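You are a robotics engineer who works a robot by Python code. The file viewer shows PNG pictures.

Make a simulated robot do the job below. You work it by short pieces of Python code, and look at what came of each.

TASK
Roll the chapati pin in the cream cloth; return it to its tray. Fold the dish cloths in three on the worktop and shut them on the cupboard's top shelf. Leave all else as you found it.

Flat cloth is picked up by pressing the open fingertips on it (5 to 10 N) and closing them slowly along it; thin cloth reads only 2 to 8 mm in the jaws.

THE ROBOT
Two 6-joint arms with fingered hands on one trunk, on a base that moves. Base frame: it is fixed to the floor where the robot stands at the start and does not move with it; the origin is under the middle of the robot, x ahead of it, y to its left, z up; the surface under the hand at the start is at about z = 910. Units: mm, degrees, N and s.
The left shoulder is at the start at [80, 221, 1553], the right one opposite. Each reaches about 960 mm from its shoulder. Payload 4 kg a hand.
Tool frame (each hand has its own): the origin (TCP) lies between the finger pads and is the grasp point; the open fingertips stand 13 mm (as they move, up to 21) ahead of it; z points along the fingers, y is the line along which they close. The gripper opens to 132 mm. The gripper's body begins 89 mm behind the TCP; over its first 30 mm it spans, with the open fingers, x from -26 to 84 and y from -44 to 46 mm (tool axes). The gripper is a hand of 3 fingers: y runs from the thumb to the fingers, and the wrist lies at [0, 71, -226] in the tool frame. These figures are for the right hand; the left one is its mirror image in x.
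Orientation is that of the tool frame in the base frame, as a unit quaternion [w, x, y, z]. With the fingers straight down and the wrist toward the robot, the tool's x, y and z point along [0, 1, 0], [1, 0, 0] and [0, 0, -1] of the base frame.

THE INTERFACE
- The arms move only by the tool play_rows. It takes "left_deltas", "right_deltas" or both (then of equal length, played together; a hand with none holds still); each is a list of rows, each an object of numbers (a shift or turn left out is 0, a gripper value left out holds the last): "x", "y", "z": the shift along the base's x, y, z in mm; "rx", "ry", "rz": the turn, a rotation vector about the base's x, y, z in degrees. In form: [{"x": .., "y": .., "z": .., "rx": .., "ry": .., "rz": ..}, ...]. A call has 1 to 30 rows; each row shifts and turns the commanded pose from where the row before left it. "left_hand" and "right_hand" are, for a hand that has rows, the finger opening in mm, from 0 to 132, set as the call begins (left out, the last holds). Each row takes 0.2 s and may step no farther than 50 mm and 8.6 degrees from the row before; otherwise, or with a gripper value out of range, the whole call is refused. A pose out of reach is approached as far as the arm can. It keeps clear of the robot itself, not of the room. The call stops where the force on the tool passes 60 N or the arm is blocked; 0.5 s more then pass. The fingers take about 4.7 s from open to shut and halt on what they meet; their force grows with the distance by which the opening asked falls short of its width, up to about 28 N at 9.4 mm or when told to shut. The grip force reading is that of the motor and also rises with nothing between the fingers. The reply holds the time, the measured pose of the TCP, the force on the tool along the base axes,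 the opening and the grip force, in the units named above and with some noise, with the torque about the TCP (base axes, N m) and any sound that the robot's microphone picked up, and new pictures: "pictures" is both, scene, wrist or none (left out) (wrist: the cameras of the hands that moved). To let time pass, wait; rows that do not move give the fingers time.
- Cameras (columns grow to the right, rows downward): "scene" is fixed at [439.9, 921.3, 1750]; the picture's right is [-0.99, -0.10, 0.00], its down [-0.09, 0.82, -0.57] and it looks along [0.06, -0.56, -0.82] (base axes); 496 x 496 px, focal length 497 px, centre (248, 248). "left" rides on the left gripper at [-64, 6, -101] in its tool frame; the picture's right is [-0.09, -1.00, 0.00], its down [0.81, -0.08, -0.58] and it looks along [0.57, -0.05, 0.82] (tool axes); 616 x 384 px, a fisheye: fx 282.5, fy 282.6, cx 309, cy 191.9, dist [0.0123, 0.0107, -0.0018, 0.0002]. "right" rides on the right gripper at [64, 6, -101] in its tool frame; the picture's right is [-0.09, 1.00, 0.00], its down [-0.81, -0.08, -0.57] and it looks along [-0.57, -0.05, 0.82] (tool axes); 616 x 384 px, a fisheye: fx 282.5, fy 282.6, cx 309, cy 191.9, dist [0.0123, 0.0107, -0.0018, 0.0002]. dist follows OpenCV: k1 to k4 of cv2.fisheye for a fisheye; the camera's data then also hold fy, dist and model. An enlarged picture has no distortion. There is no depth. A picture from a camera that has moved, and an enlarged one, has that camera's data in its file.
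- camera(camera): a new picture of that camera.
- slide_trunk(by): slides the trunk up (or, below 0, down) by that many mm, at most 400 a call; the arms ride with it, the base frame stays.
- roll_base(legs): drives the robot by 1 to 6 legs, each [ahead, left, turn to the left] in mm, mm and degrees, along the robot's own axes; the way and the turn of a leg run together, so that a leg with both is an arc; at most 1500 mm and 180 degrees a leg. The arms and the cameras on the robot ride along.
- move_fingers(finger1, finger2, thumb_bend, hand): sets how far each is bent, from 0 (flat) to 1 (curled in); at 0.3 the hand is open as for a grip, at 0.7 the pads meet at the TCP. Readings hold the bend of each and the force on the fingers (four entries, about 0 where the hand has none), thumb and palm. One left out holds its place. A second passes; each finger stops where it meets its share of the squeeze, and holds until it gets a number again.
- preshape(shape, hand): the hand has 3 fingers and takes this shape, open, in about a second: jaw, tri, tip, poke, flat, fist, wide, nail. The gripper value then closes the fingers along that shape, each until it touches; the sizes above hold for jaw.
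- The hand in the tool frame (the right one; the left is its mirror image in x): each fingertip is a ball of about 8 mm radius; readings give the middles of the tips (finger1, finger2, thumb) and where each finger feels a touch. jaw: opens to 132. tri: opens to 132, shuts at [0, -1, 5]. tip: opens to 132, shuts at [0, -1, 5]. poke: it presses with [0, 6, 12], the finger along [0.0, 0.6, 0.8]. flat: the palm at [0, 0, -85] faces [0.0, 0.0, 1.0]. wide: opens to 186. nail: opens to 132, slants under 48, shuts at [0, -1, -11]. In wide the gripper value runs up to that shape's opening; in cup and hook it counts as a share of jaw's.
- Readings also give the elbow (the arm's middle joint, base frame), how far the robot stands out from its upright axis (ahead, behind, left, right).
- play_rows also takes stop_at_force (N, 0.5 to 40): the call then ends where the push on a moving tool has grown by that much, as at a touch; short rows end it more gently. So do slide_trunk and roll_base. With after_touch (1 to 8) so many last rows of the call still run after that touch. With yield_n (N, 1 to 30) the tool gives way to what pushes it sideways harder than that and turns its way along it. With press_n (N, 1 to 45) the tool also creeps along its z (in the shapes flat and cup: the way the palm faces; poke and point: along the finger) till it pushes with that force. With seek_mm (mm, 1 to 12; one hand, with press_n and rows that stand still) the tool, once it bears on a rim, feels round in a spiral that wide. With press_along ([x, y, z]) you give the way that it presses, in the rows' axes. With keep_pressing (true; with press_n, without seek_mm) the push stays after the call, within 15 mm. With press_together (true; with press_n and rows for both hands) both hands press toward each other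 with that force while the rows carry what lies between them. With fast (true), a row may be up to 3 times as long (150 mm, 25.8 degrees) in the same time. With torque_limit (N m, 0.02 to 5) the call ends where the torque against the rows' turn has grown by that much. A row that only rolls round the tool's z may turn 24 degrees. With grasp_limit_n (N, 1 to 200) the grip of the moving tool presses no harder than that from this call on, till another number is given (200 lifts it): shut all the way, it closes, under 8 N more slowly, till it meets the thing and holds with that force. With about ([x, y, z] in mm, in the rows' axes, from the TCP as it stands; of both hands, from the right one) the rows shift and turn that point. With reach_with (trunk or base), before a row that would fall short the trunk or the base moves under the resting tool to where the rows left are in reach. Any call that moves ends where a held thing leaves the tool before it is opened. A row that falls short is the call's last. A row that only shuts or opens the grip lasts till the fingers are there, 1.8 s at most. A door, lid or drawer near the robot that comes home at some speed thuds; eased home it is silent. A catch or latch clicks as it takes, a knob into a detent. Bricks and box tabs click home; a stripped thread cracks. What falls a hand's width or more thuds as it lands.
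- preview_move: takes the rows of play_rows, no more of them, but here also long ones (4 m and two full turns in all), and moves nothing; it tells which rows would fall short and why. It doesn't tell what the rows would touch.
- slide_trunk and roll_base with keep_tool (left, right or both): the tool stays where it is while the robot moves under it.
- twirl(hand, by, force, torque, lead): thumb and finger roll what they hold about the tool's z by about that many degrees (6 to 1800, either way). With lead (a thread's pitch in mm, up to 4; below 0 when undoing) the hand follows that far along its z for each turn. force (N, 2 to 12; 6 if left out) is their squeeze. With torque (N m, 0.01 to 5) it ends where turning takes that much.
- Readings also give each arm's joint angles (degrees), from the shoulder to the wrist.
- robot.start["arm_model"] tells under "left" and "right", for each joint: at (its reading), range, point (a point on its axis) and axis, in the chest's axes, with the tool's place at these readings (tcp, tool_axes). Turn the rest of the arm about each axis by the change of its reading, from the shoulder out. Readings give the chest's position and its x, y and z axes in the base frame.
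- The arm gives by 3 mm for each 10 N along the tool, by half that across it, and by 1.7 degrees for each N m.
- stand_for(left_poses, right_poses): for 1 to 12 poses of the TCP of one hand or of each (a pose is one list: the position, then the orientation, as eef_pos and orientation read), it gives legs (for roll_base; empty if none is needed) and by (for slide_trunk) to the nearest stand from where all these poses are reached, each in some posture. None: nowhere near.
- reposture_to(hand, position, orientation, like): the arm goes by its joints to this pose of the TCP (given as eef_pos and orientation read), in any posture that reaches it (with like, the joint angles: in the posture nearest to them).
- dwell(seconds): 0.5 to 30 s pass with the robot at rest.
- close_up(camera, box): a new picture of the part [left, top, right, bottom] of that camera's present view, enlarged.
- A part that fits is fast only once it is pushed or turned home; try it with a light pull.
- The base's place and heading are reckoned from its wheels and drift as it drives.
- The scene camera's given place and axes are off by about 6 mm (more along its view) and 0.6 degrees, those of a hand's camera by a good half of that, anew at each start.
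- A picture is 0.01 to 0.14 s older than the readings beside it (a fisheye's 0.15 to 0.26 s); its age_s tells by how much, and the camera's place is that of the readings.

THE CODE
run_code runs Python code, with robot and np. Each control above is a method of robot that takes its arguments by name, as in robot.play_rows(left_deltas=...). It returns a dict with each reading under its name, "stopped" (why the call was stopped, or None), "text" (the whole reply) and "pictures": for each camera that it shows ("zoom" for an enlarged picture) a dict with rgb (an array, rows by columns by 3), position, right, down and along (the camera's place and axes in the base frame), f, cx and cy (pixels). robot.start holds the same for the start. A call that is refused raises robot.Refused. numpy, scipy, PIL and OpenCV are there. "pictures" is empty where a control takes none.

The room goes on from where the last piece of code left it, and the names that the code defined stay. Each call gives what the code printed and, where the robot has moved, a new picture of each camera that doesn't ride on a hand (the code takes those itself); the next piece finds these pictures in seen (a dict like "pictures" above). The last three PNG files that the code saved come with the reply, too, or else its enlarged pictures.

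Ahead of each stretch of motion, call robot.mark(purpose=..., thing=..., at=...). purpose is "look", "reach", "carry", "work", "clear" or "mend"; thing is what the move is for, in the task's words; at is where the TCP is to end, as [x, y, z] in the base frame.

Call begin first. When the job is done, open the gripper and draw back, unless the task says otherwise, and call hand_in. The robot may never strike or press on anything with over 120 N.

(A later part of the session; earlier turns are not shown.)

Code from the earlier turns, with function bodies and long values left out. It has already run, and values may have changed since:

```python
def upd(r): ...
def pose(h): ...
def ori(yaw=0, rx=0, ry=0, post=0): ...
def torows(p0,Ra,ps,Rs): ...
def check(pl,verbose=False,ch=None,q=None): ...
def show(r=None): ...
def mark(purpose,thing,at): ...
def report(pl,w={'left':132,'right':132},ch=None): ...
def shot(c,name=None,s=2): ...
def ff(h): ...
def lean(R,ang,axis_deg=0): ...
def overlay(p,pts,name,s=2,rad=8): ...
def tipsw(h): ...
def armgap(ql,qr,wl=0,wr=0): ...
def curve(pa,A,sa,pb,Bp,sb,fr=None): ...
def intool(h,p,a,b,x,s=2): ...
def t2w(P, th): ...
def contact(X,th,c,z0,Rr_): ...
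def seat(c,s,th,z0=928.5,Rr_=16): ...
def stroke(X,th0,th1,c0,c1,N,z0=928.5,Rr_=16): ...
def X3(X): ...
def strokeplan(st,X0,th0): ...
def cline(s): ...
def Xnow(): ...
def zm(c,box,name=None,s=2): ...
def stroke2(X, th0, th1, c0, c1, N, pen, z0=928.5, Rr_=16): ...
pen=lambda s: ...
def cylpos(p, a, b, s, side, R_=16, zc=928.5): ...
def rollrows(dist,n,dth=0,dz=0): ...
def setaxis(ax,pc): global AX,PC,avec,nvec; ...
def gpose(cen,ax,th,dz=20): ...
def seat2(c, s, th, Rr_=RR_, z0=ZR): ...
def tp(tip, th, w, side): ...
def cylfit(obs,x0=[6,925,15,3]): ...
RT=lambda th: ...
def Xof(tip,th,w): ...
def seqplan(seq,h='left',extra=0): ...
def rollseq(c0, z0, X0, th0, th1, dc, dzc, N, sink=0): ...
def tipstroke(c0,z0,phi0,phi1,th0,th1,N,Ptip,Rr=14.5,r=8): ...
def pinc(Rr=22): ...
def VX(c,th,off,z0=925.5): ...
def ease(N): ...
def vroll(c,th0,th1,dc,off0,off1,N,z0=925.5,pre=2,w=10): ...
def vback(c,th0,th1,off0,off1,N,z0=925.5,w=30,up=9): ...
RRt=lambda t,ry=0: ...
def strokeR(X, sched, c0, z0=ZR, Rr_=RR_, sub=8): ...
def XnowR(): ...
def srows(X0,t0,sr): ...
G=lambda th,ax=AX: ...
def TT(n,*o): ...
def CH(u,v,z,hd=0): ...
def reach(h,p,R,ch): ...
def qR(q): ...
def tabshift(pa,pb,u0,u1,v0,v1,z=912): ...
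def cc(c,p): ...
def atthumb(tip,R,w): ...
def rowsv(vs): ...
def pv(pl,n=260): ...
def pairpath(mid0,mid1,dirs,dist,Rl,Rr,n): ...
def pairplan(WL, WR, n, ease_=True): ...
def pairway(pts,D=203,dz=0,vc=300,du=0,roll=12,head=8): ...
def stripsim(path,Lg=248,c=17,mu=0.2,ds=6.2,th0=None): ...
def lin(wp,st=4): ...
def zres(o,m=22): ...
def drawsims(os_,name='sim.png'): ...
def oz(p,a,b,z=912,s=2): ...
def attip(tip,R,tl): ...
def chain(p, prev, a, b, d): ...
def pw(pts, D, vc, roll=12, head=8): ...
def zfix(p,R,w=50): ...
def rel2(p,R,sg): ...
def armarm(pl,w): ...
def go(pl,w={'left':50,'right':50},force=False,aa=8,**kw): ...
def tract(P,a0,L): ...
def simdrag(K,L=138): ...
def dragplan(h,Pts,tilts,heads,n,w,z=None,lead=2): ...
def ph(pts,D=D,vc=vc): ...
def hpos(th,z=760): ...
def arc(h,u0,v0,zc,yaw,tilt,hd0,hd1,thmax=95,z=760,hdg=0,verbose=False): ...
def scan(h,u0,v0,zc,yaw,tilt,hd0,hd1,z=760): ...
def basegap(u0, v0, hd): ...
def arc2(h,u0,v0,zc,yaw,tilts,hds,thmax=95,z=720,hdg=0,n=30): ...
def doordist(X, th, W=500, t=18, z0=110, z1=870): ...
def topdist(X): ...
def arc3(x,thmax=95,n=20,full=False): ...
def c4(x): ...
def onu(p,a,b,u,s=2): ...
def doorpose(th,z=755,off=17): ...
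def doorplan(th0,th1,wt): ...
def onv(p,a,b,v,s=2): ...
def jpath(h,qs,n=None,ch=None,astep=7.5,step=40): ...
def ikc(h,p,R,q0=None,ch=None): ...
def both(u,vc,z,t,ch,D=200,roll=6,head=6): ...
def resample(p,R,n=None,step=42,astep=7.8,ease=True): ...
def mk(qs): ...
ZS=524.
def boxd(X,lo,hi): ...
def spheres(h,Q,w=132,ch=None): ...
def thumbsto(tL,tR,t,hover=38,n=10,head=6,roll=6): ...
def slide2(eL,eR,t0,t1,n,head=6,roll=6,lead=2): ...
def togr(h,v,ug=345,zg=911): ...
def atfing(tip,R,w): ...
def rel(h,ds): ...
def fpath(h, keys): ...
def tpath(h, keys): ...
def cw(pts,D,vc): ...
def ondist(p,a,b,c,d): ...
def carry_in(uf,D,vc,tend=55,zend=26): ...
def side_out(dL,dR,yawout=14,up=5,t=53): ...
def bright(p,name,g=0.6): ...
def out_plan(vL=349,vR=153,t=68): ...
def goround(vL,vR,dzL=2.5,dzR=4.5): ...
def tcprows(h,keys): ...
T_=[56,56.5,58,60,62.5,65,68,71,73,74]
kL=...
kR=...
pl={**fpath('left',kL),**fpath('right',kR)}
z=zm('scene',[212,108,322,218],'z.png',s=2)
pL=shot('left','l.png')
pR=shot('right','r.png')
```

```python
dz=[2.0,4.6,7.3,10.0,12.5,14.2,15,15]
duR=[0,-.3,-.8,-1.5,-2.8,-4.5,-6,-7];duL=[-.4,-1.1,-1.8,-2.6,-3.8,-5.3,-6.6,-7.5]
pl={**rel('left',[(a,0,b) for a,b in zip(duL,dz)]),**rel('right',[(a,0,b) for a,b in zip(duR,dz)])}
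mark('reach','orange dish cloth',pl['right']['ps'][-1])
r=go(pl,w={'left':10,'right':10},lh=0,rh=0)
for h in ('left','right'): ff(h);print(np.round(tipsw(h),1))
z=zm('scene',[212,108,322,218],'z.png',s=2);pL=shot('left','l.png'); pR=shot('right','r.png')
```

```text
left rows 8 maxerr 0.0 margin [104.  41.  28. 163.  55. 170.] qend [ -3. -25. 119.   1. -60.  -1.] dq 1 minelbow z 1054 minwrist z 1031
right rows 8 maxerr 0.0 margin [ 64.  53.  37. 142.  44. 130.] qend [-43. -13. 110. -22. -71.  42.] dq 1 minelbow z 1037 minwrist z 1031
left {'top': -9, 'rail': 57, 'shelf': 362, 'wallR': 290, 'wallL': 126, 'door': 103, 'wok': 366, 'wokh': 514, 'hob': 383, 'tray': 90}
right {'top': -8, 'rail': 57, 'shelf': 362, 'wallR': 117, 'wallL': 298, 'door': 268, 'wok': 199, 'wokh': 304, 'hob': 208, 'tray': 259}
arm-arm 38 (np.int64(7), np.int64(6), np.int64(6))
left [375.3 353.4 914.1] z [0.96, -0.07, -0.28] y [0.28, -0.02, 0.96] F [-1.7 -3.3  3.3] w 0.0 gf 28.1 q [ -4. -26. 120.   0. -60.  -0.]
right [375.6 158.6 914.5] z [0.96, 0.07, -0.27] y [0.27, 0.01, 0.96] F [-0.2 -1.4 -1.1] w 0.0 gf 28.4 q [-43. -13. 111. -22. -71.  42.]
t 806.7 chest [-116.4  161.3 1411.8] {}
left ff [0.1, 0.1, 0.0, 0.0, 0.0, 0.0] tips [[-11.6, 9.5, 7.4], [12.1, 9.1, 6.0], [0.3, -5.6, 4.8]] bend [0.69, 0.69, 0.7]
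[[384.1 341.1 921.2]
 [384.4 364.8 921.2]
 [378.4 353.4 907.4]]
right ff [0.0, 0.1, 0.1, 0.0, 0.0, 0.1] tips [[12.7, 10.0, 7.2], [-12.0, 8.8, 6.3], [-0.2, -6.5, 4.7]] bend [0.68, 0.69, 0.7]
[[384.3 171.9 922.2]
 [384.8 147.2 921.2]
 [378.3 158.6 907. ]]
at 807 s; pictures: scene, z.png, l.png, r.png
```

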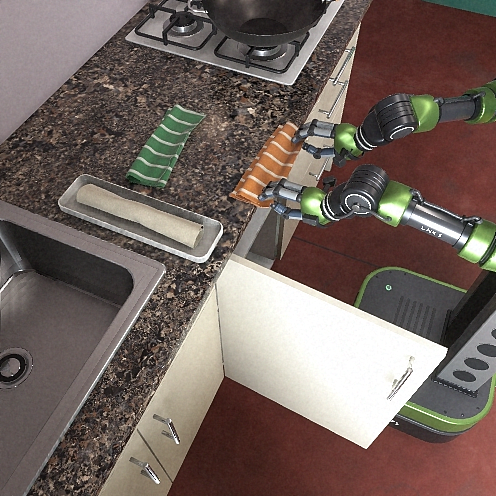

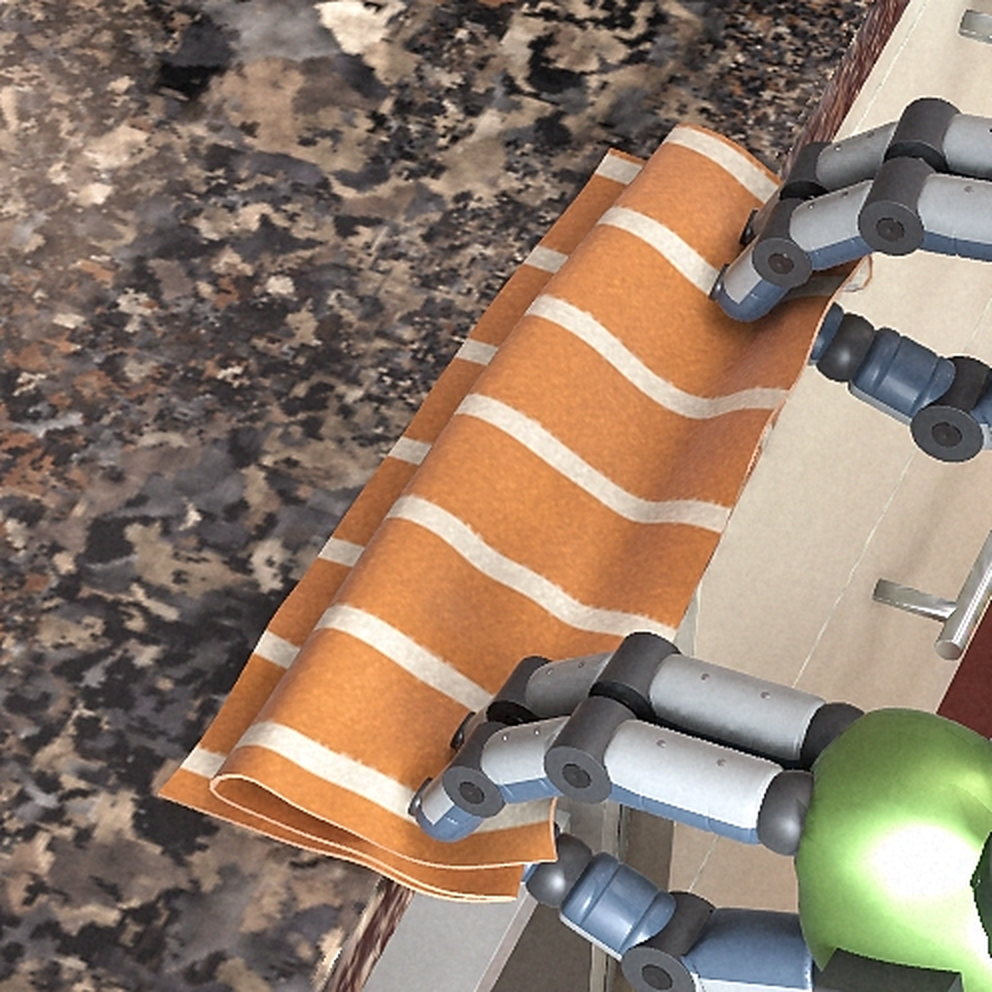

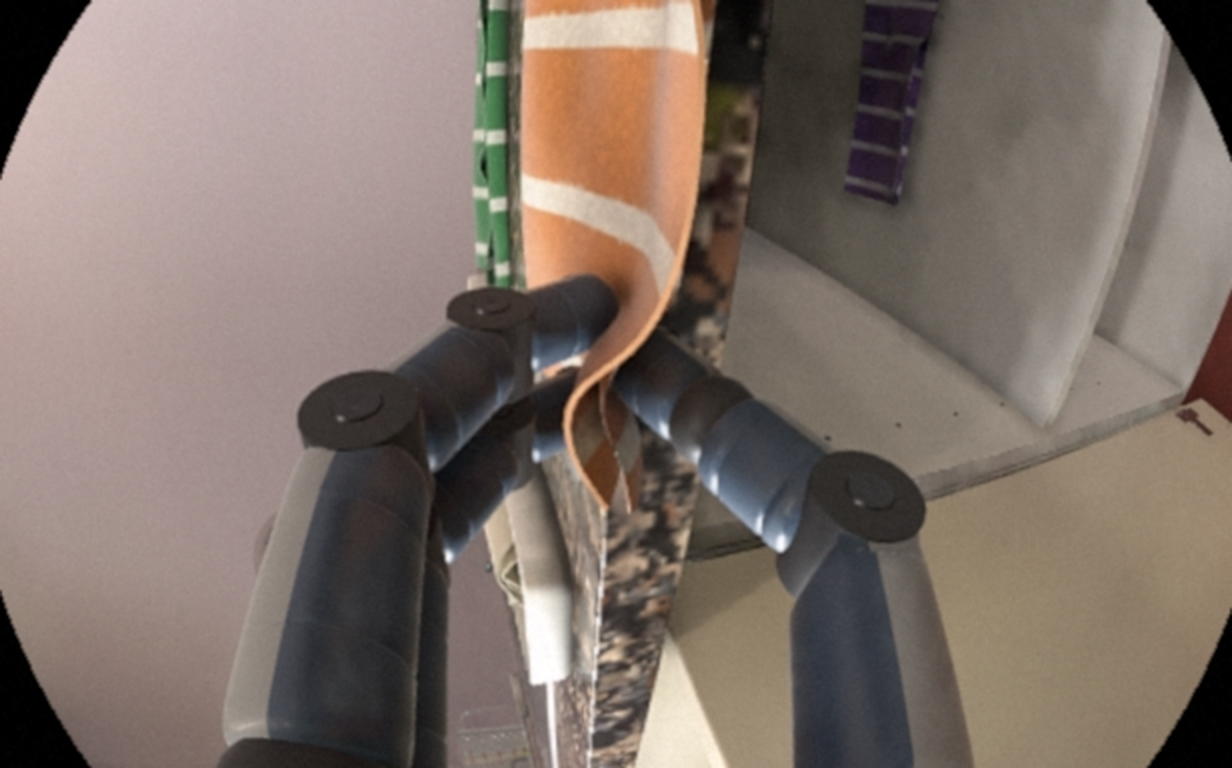

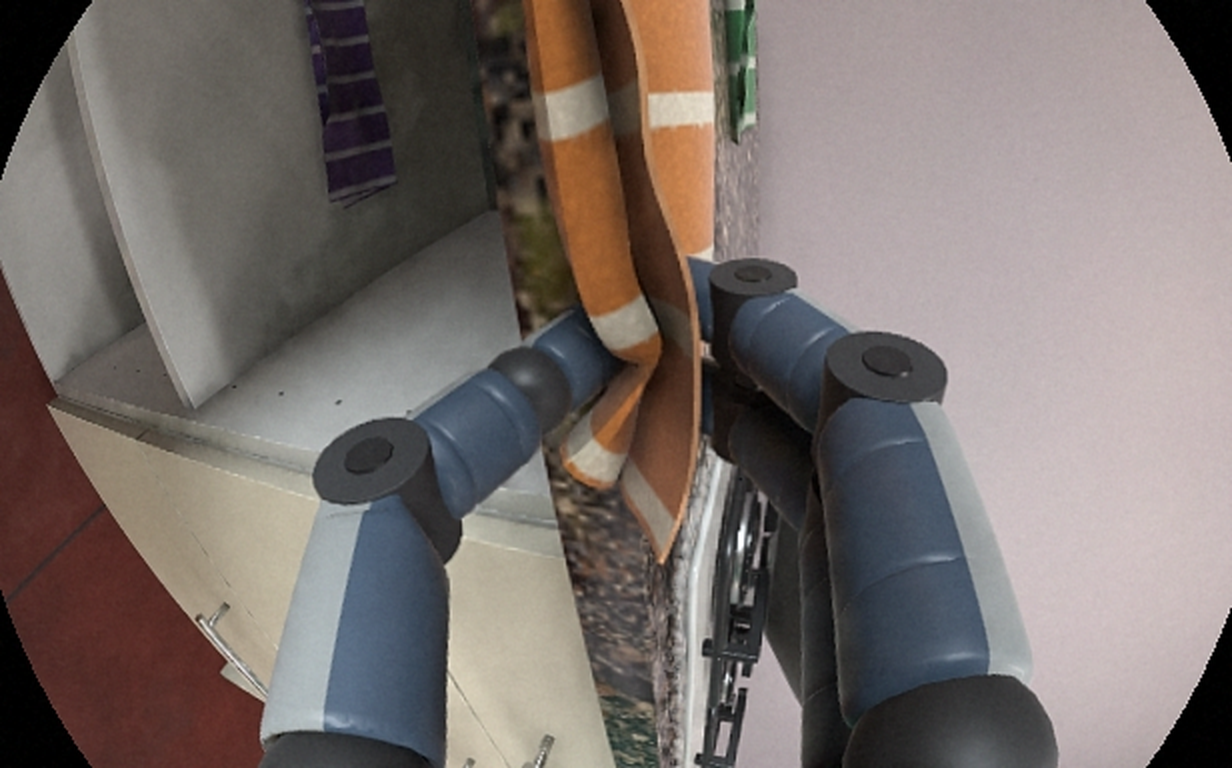

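```python
pl=pairplan(*cw([(377,940,74),(374,972,75)],194,255),6)
mark('carry','orange dish cloth',pl['right']['ps'][-1])
r=go(pl,w={'left':10,'right':10})
for h in ('left','right'): ff(h)
z=zm('scene',[212,98,332,218],'z.png',s=2);pL=shot('left','l.png'); pR=shot('right','r.png')
```

```text
left rows 6 maxerr 0.2 margin [103.  41.  19. 164.  47. 171.] qend [ -4. -25. 128.   0. -68.  -0.] dq 2 minelbow z 1056 minwrist z 1049
right rows 6 maxerr 0.2 margin [ 63.  53.  28. 142.  36. 131.] qend [-44. -12. 119. -22. -79.  39.] dq 2 minelbow z 1037 minwrist z 1049
left {'top': 6, 'rail': 68, 'shelf': 381, 'wallR': 296, 'wallL': 135, 'door': 113, 'wok': 361, 'wokh': 505, 'hob': 383, 'tray': 93}
right {'top': 6, 'rail': 68, 'shelf': 381, 'wallR': 126, 'wallL': 305, 'door': 272, 'wok': 192, 'wokh': 304, 'hob': 211, 'tray': 263}
arm-arm 36 (np.int64(3), np.int64(6), np.int64(6))
left [374.3 352.5 971.3] z [0.96, -0.06, -0.26] y [0.26, -0.02, 0.97] F [-2.  -4.4  1.4] w 0.0 gf 27.9 q [ -5. -26. 129.  -1. -68.   1.]
right [374.1 158.3 970.6] z [0.96, 0.07, -0.26] y [0.26, 0.02, 0.96] F [ 0.2 -1.  -4.5] w 0.0 gf 28.0 q [-44. -13. 119. -22. -79.  39.]
t 808.6 chest [-115.6  161.4 1411.7] {}
left ff [0.0, 0.0, 0.0, 0.0, 0.0, 0.0] tips [[-11.6, 9.5, 7.4], [12.1, 7.7, 5.8], [0.3, -5.6, 4.8]] bend [0.69, 0.69, 0.7]
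right ff [0.1, 0.0, 0.0, 0.0, 0.0, 0.0] tips [[11.7, 9.6, 6.5], [-12.0, 8.8, 6.3], [0.3, -4.5, 4.6]] bend [0.69, 0.69, 0.7]
at 809 s; pictures: scene, z.png, l.png, r.png
```

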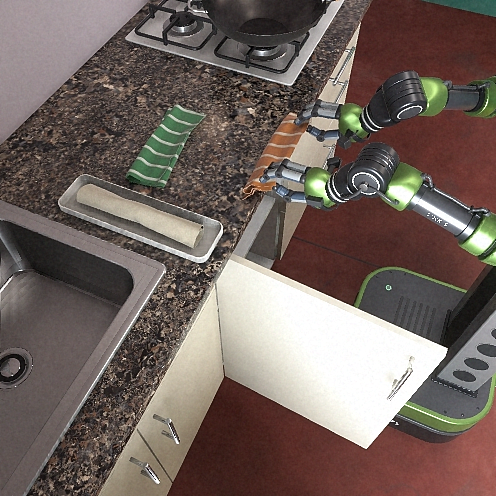

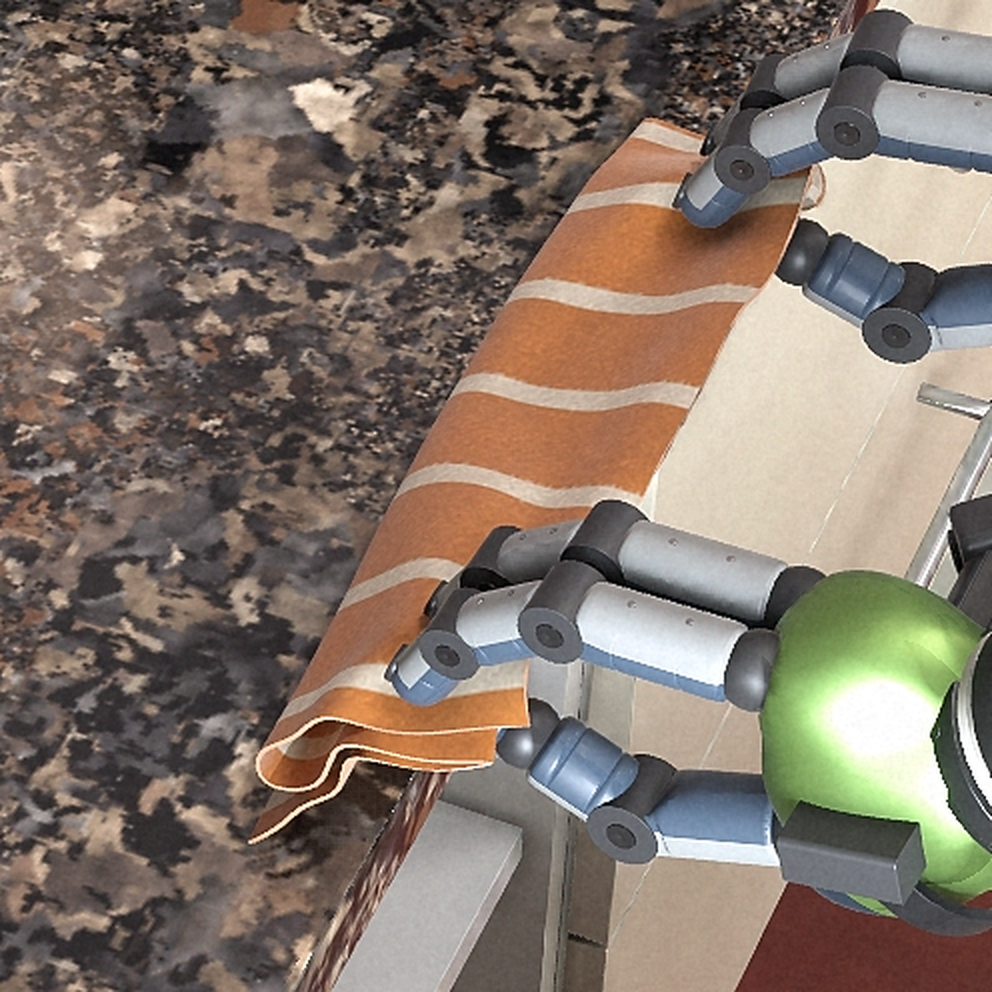

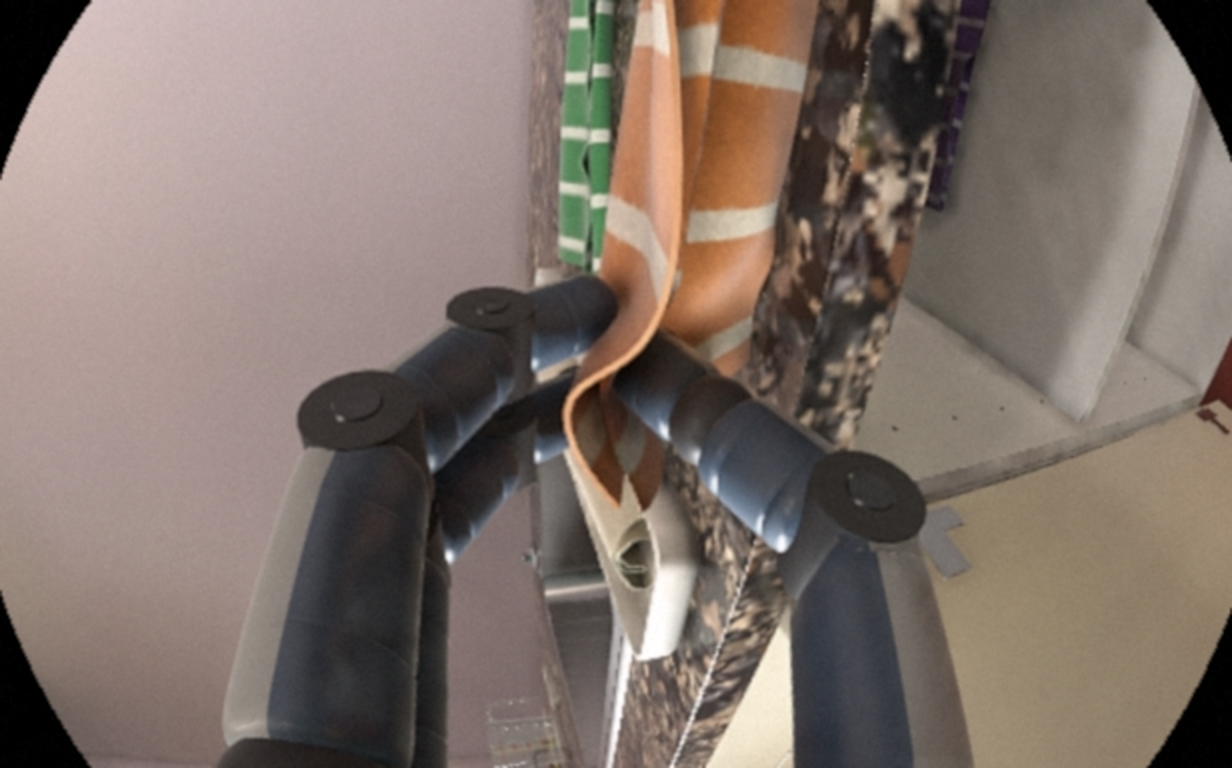

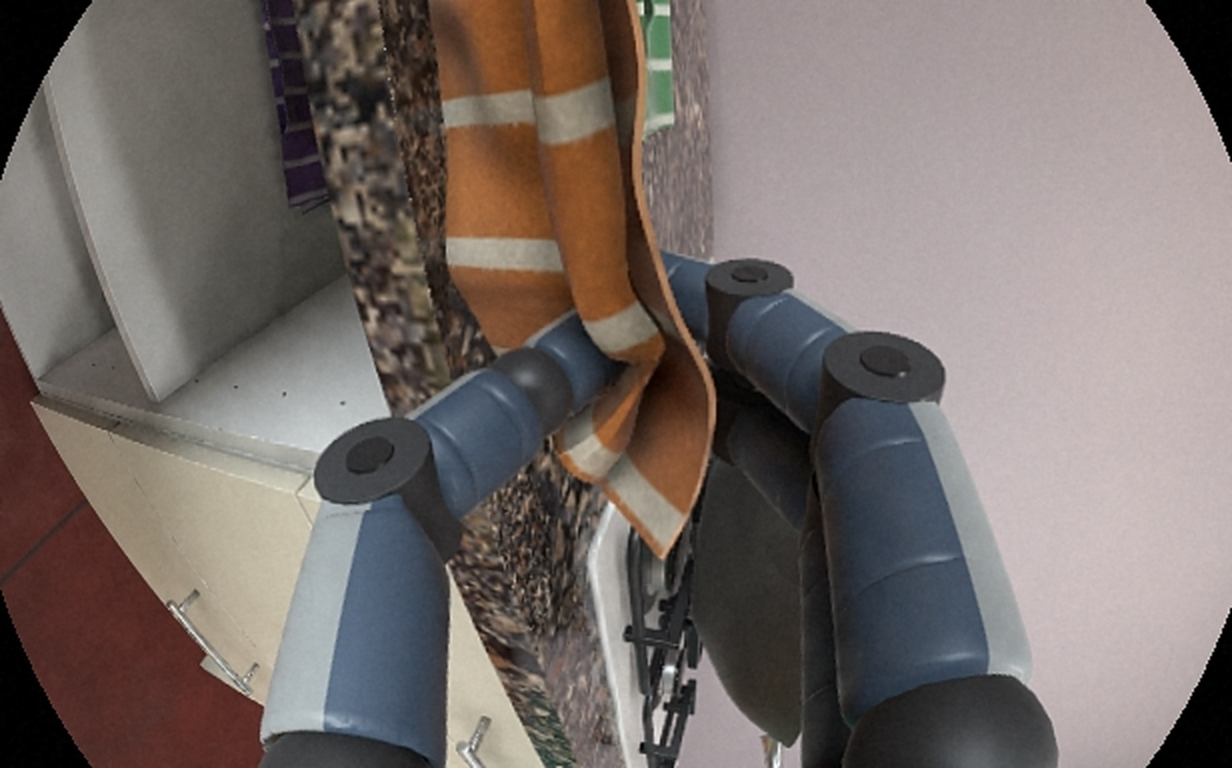

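```python
pl=pairplan(*cw([(352,992,75.5),(324,1000,76)],193,252),5)
mark('carry','orange dish cloth',pl['right']['ps'][-1]-[0,0,400])
r=go(pl,w={'left':10,'right':10})
if r and not r['stopped']:
    z=zm('scene',[222,88,352,218],'z.png',s=2);pL=shot('left','l.png'); pR=shot('right','r.png')
    for h in ('left','right'): ff(h)
```

```text
left rows 5 maxerr 0.2 margin [100.  32.  10. 163.  45. 170.] qend [ -7. -34. 137.  -1. -68.   2.] dq 3 minelbow z 1058 minwrist z 1104
right rows 5 maxerr 0.1 margin [ 56.  49.  20. 138.  31. 128.] qend [-51. -17. 127. -26. -84.  44.] dq 3 minelbow z 1038 minwrist z 1104
left {'top': 47, 'rail': 106, 'shelf': 437, 'wallR': 316, 'wallL': 167, 'door': 149, 'wok': 363, 'wokh': 505, 'hob': 389, 'tray': 109}
right {'top': 46, 'rail': 106, 'shelf': 437, 'wallR': 156, 'wallL': 328, 'door': 294, 'wok': 195, 'wokh': 300, 'hob': 215, 'tray': 277}
arm-arm 35 (np.int64(2), np.int64(6), np.int64(6))
left [ 324.3  348.2 1000.5] z [0.97, -0.07, -0.24] y [0.24, -0.02, 0.97] F [-1.8 -4.6  1.3] w 0.0 gf 27.8 q [ -7. -34. 138.  -2. -67.   3.]
right [ 324.   154.7 1000.5] z [0.97, 0.07, -0.24] y [0.24, 0.02, 0.97] F [ 0.6 -0.6 -5.2] w 0.0 gf 28.0 q [-51. -18. 128. -26. -84.  44.]
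t 810.5 chest [-116.2  161.3 1411.7] {}
left ff [0.1, 0.0, 0.0, 0.1, 0.0, 0.0] tips [[-11.6, 9.5, 7.4], [12.1, 7.7, 5.8], [0.3, -5.6, 4.8]] bend [0.69, 0.7, 0.7]
right ff [0.0, 0.0, 0.0, 0.0, 0.1, 0.0] tips [[11.7, 9.6, 6.5], [-11.9, 8.9, 5.1], [0.3, -4.5, 4.6]] bend [0.69, 0.69, 0.7]
at 811 s; pictures: scene, z.png, l.png, r.png
```

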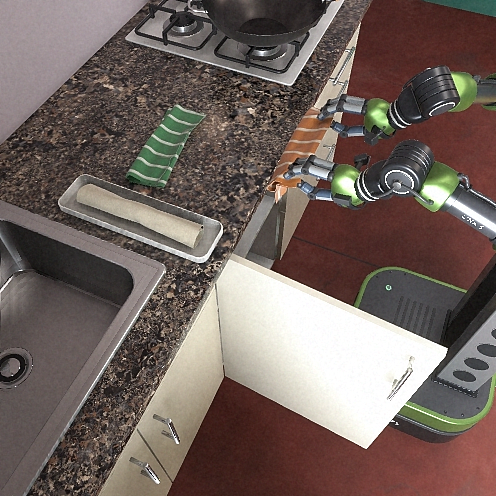

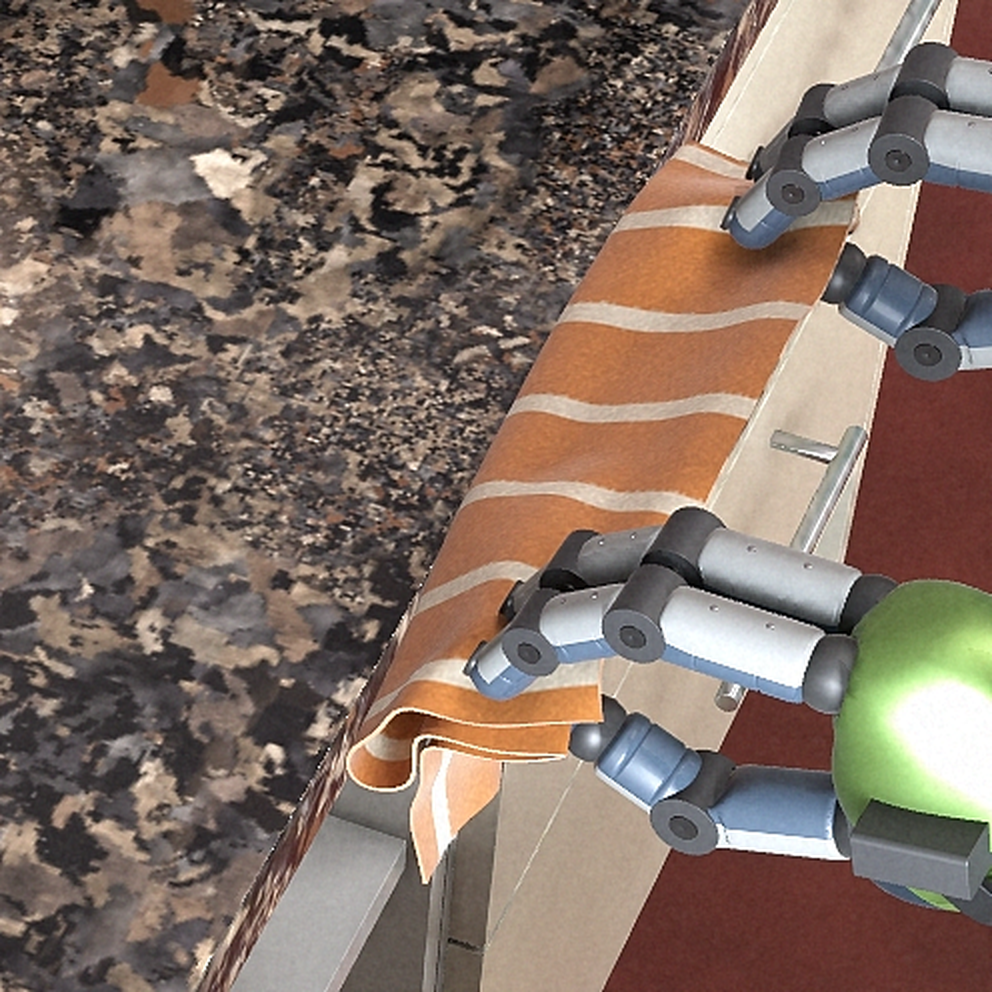

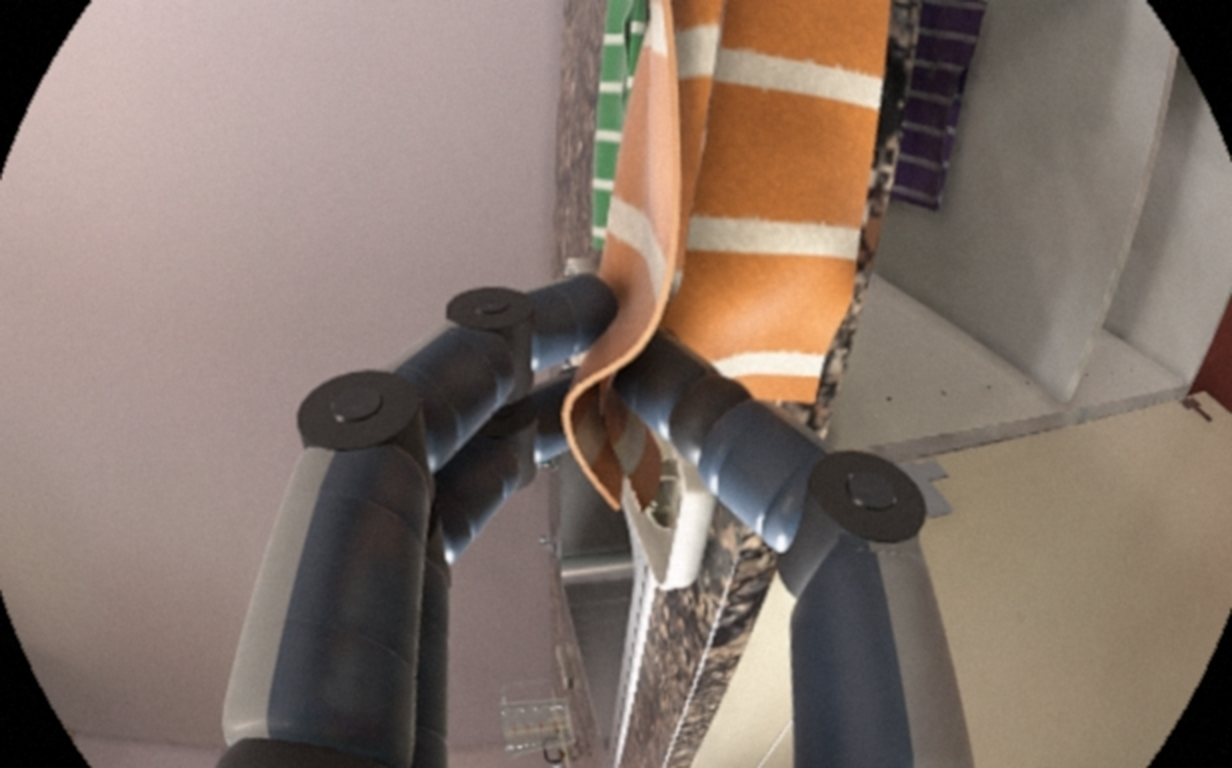

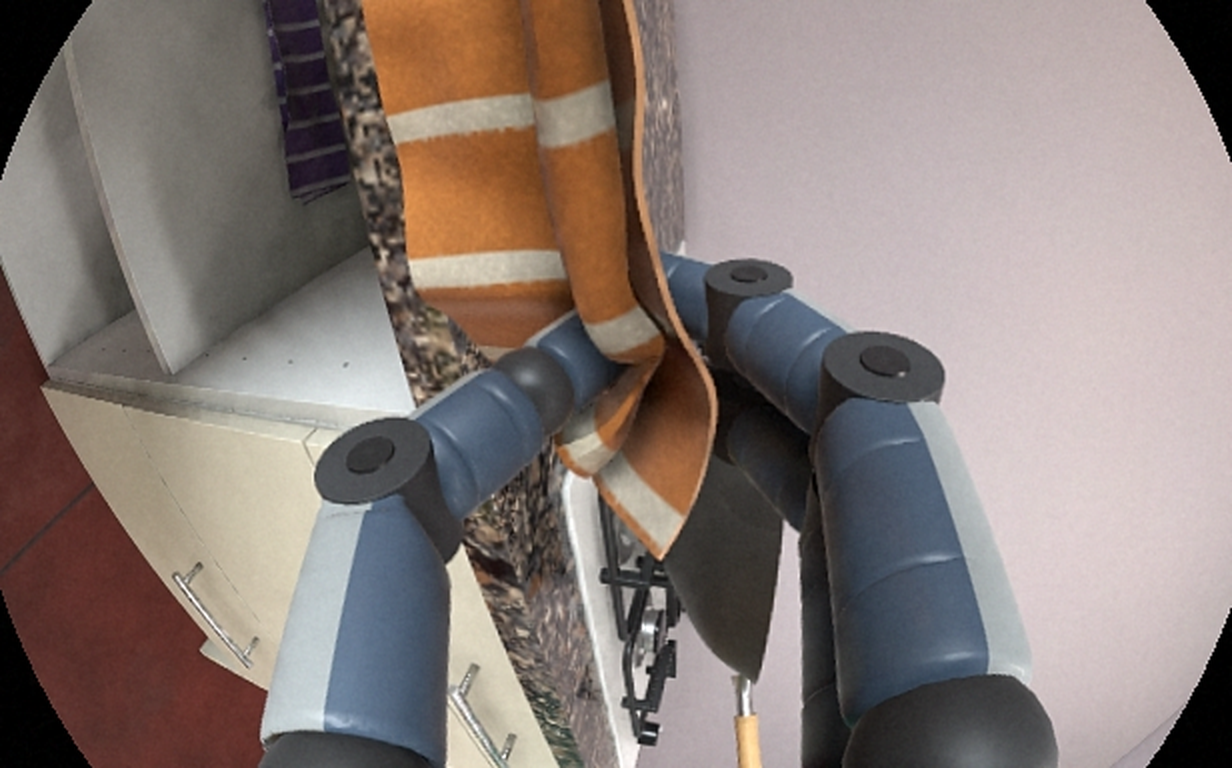

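```python
TT('hem corner L',(z,427,884,2),(pL,816,403,2))
TT('hem stripe1 L',(z,443,852,2),(pL,822,365,2))
print('far fold L',np.round(onv(z,348,762,375)))
r=upd(robot.slide_trunk(by=-400));show(r)
for h in ('left','right'): ff(h)
pS=shot('scene');pL=shot('left'); pR=shot('right');bright(pL,'l.png');bright(pR,'r.png')
```

```text
hem corner L [344.1 373.4 930.4] [0.7 0.7]
hem stripe1 L [344.8 360.8 931. ] [0.1 0.1]
far fold L [369. 375. 972.]
left [324.  348.  601.3] z [0.97, -0.07, -0.24] y [0.24, -0.01, 0.97] F [-2.2 -5.1  2. ] w 0.0 gf 27.9 q [ -7. -34. 138.  -2. -67.   3.]
right [323.9 154.6 601.1] z [0.97, 0.07, -0.24] y [0.24, 0.02, 0.97] F [ 0.1 -0.7 -4.4] w 0.0 gf 28.0 q [-51. -18. 128. -26. -84.  44.]
t 816.7 chest [-116.4  161.1 1012.3] {}
left ff [0.0, 0.0, 0.0, 0.0, 0.0, 0.0] tips [[-11.6, 9.5, 7.4], [12.1, 7.7, 5.8], [0.3, -5.6, 4.8]] bend [0.69, 0.7, 0.7]
right ff [0.0, 0.0, 0.1, 0.1, 0.0, 0.1] tips [[11.7, 9.6, 6.5], [-11.9, 8.9, 5.1], [0.3, -4.5, 4.6]] bend [0.69, 0.69, 0.7]
at 817 s; pictures: scene, l.png, r.png
```

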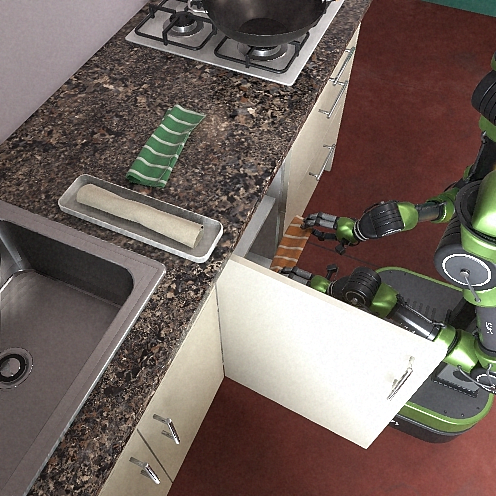

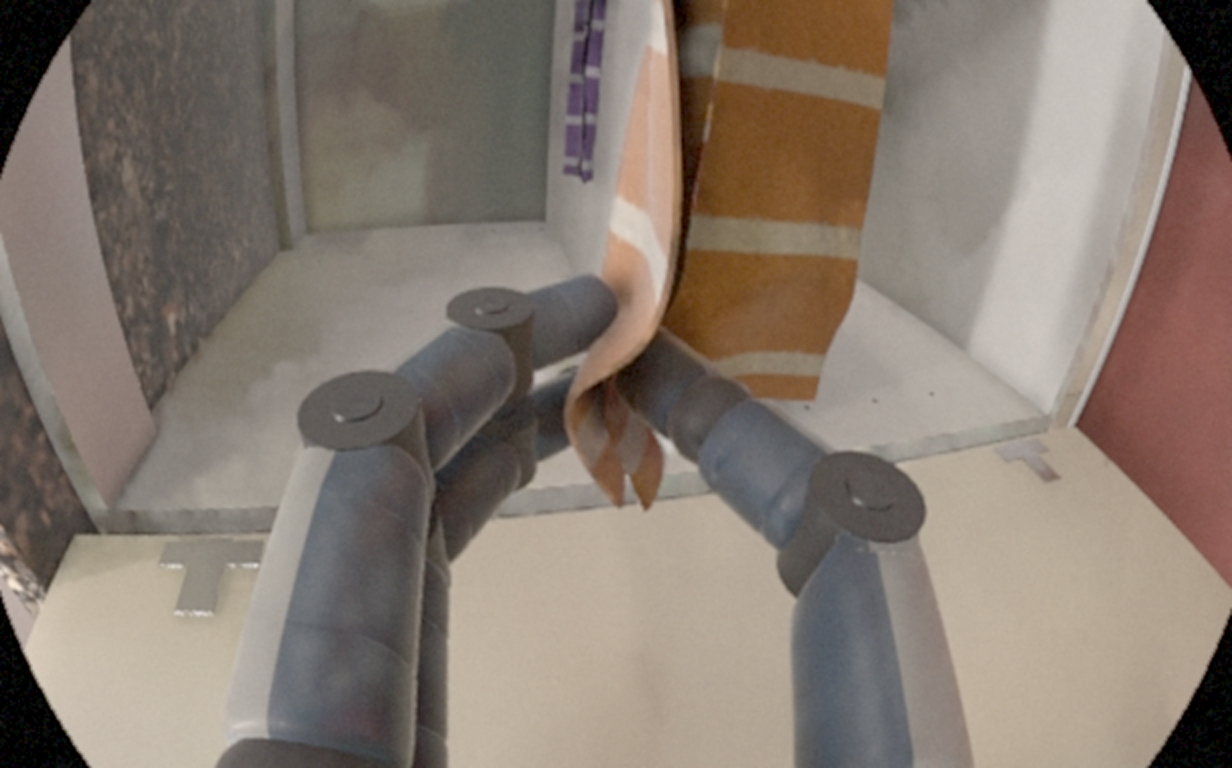

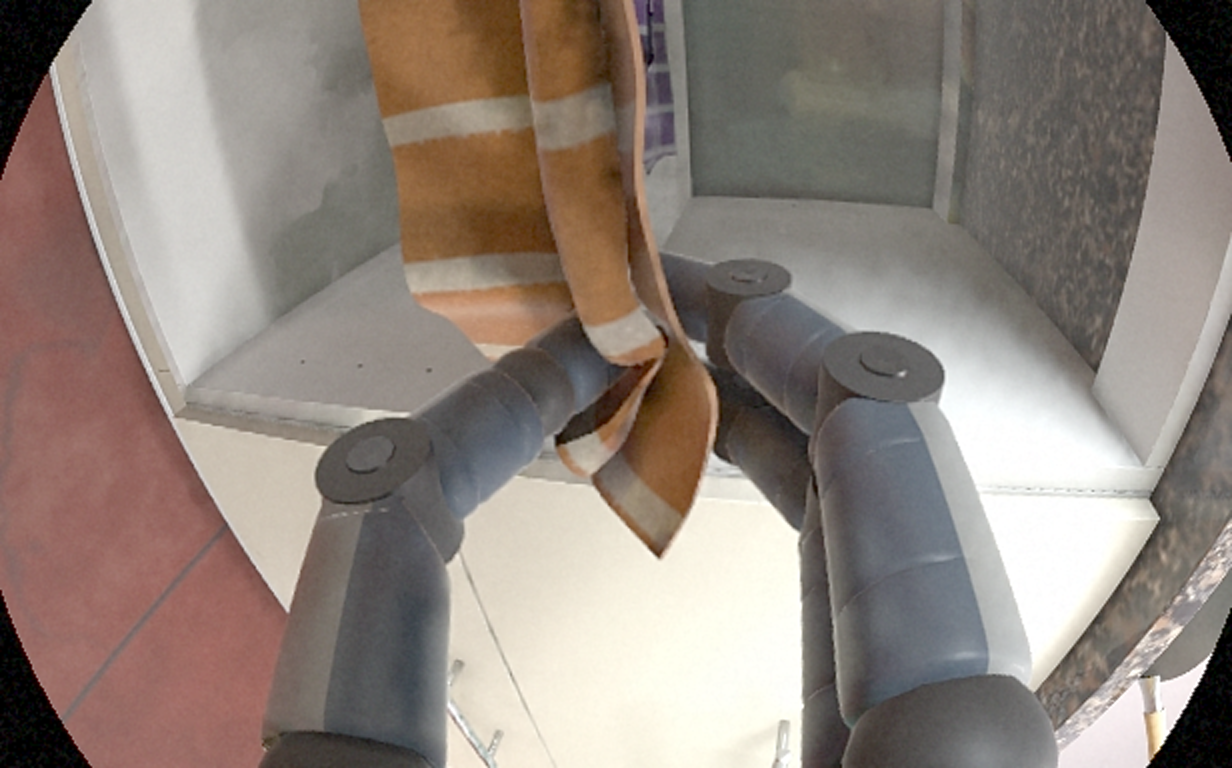

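```python
def carry_in2(uf,D,vc,ov=58,hz=73,tend=55,zend=26):
    u0_=pose('left')[0][0];ue=uf+ov;n=int(np.ceil((ue-u0_)/40))+2
    w=np.array([.35,.75]+[1]*(n-4)+[.7,.3]);f=np.cumsum(w)/w.sum();z0=pose('left')[0][2]
    keys=[(u0_+(ue-u0_)*x,z0+(ZS+hz+19-z0)*min(1,x*(ue-u0_)/90)-10*max(0,x-.8)/.2,76+2*x,x) for x in f]
    a=np.array([1,.915,.74,.535,.33,.155,.05,0]);b=np.array([1,.83,.66,.51,.36,.21,.085,0]);tt=[78,78,77,75,71,66,60,tend]
    keys+=[(uf+ov*x,ZS+zend+(hz-zend)*y,t,1) for x,y,t in zip(a,b,tt)]
    pl={}
    for h,sg in(('left',1),('right',-1)):
        p0,R0_=pose(h);ps_=np.array([(u,p0[1]+(vc+sg*D/2-p0[1])*x,z) for u,z,t,x in keys]);Rs=np.array([ori(0,0,-t,-sg*4) for u,z,t,x in keys])
        pl[h]=dict(ps=ps_,Rs=Rs,rows=torows(p0,R0_,ps_,Rs))
    return pl
pl=carry_in2(599,193.4,258)
print(np.round(pl['left']['ps']))
mark('carry','orange dish cloth',pl['right']['ps'][-1])
r=go(pl,w={'left':10,'right':10})
for h in ('left','right'): ff(h);print(np.round(tipsw(h),1))
pL=shot('left'); pR=shot('right');bright(pL,'l.png');bright(pR,'r.png')
```

```text
[[337. 348. 603.]
 [364. 349. 608.]
 [401. 350. 614.]
 [437. 350. 616.]
 [474. 351. 616.]
 [511. 352. 616.]
 [547. 352. 616.]
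 [584. 353. 616.]
 [620. 354. 611.]
 [646. 354. 608.]
 [657. 355. 606.]
 [657. 355. 597.]
 [652. 355. 589.]
 [642. 355. 581.]
 [630. 355. 574.]
 [618. 355. 567.]
 [608. 355. 560.]
 [602. 355. 554.]
 [599. 355. 550.]]
left rows 19 maxerr 0.2 margin [101.  35.  11. 162.  23. 169.] qend [ -2.  19.  88.   1. -92.  -2.] dq 8 minelbow z 636 minwrist z 701
right rows 19 maxerr 0.1 margin [ 58.  50.  21. 139.  25. 130.] qend [-23.  26.  78.  -5. -90.  19.] dq 8 minelbow z 636 minwrist z 701
left {'top': 62, 'rail': 48, 'shelf': 2, 'wallR': 241, 'wallL': 47, 'door': 49, 'wok': 373, 'wokh': 572, 'hob': 370, 'tray': 117}
right {'top': 62, 'rail': 48, 'shelf': 2, 'wallR': 42, 'wallL': 247, 'door': 252, 'wok': 227, 'wokh': 349, 'hob': 185, 'tray': 278}
arm-arm 33 (np.int64(18), np.int64(6), np.int64(6))
left [599.1 355.1 549.5] z [0.82, -0.06, -0.57] y [0.57, -0.04, 0.82] F [-2.  -4.9  2.8] w 0.0 gf 28.4 q [ -2.  18.  90.   0. -93.  -2.]
right [599.  161.7 549. ] z [0.82, 0.05, -0.57] y [0.57, 0.04, 0.82] F [ 0.1  0.4 -3.7] w 0.0 gf 27.9 q [-23.  25.  80.  -5. -90.  19.]
t 821.0 chest [-113.8  161.4 1012.2] {}
left ff [0.0, 0.0, 0.0, 0.1, 0.0, 0.0] tips [[-11.6, 9.5, 7.4], [12.1, 7.7, 5.8], [0.3, -5.6, 4.8]] bend [0.69, 0.7, 0.7]
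[[609.7 342.7 553. ]
 [609.1 366.5 552.6]
 [599.8 355.4 542.2]]
right ff [0.0, 0.0, 0.0, 0.1, 0.1, 0.0] tips [[12.4, 8.1, 6.3], [-11.9, 8.9, 5.1], [0.3, -4.5, 4.6]] bend [0.69, 0.69, 0.7]
[[608.  174.8 552. ]
 [609.1 150.5 553.4]
 [600.2 162.1 542.7]]
at 821 s; pictures: scene, l.png, r.png
```

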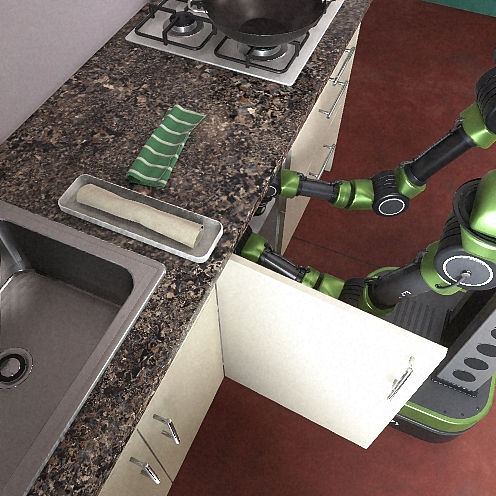

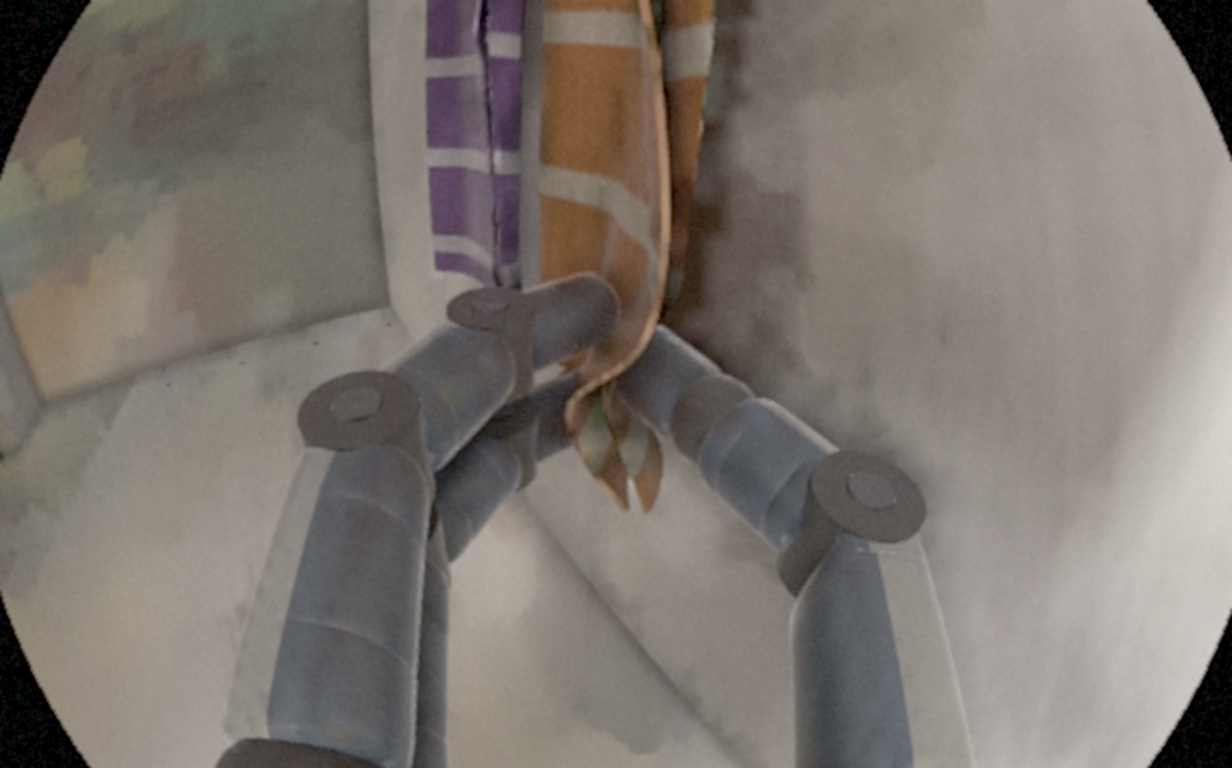

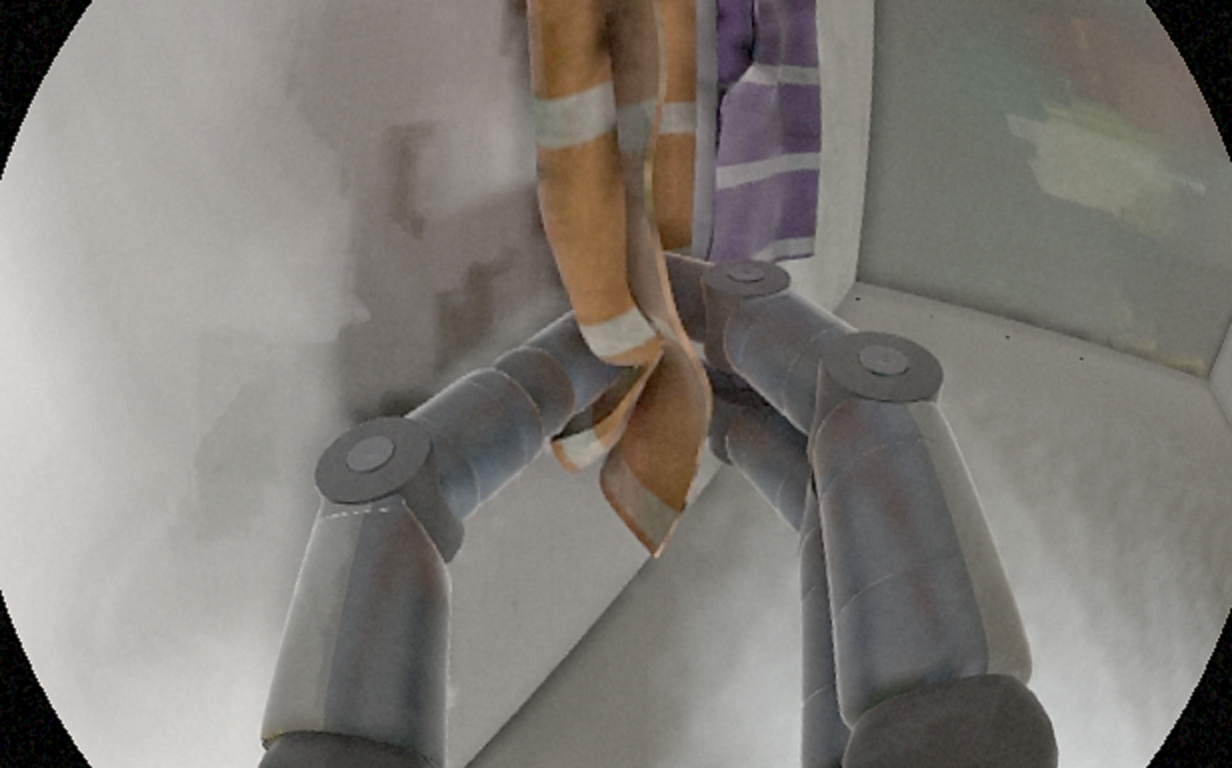

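```python
pl=side_out(48,54,up=4);check(pl);report(pl,{'left':18,'right':18})
```

```text
left rows 8 maxerr 0.2 margin [105.  86.  59. 162.  19. 162.] qend [ -0.  20.  88.  -2. -96.  10.] dq 3 minelbow z 672 minwrist z 741
right rows 8 maxerr 0.2 margin [ 84.  91.  67. 157.  21. 142.] qend [-21.  25.  80.  -7. -94.  30.] dq 3 minelbow z 690 minwrist z 740
left {'top': 53, 'rail': 39, 'shelf': 2, 'wallR': 242, 'wallL': 37, 'door': 42, 'wok': 366, 'wokh': 568, 'hob': 366, 'tray': 102}
right {'top': 54, 'rail': 40, 'shelf': 1, 'wallR': 27, 'wallL': 247, 'door': 260, 'wok': 209, 'wokh': 346, 'hob': 164, 'tray': 274}
arm-arm 32 (np.int64(2), np.int64(6), np.int64(6))
at 821 s; pictures: none, as the robot has not moved
```

```python
mark('clear','orange dish cloth',pl['right']['ps'][-1])
r=go(pl,w={'left':18,'right':18},lh=18,rh=18)
for h in ('left','right'): print(np.round(tipsw(h),1))
pL=shot('left'); pR=shot('right');bright(pL,'l.png');bright(pR,'r.png')
```

```text
left rows 8 maxerr 0.2 margin [105.  86.  59. 162.  19. 162.] qend [ -0.  20.  88.  -2. -96.  10.] dq 3 minelbow z 672 minwrist z 741
right rows 8 maxerr 0.2 margin [ 84.  91.  67. 157.  21. 142.] qend [-21.  25.  80.  -7. -94.  30.] dq 3 minelbow z 690 minwrist z 740
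left {'top': 53, 'rail': 39, 'shelf': 2, 'wallR': 242, 'wallL': 37, 'door': 42, 'wok': 366, 'wokh': 568, 'hob': 366, 'tray': 102}
right {'top': 54, 'rail': 40, 'shelf': 1, 'wallR': 27, 'wallL': 247, 'door': 260, 'wok': 209, 'wokh': 346, 'hob': 164, 'tray': 274}
arm-arm 32 (np.int64(2), np.int64(6), np.int64(6))
left [597.8 403.3 552.7] z [0.79, 0.14, -0.6] y [0.59, 0.11, 0.8] F [-2.3 -2.5  2.8] w 19.4 gf 0.1 q [ -1.  20.  89.  -2. -96.  10.]
right [598.2 107.6 553.1] z [0.78, -0.13, -0.61] y [0.6, -0.1, 0.8] F [ 0.3 -1.  -3.7] w 18.7 gf 0.1 q [-21.  25.  81.  -6. -95.  30.]
t 823.1 chest [-113.8  161.4 1012.2] {}
[[613.9 394.1 563.6]
 [609.5 417.4 563.6]
 [590.2 402.1 535.9]]
[[613.9 116.6 563.5]
 [609.9  93.2 563.2]
 [591.1 109.5 536.6]]
at 823 s; pictures: scene, l.png, r.png
```

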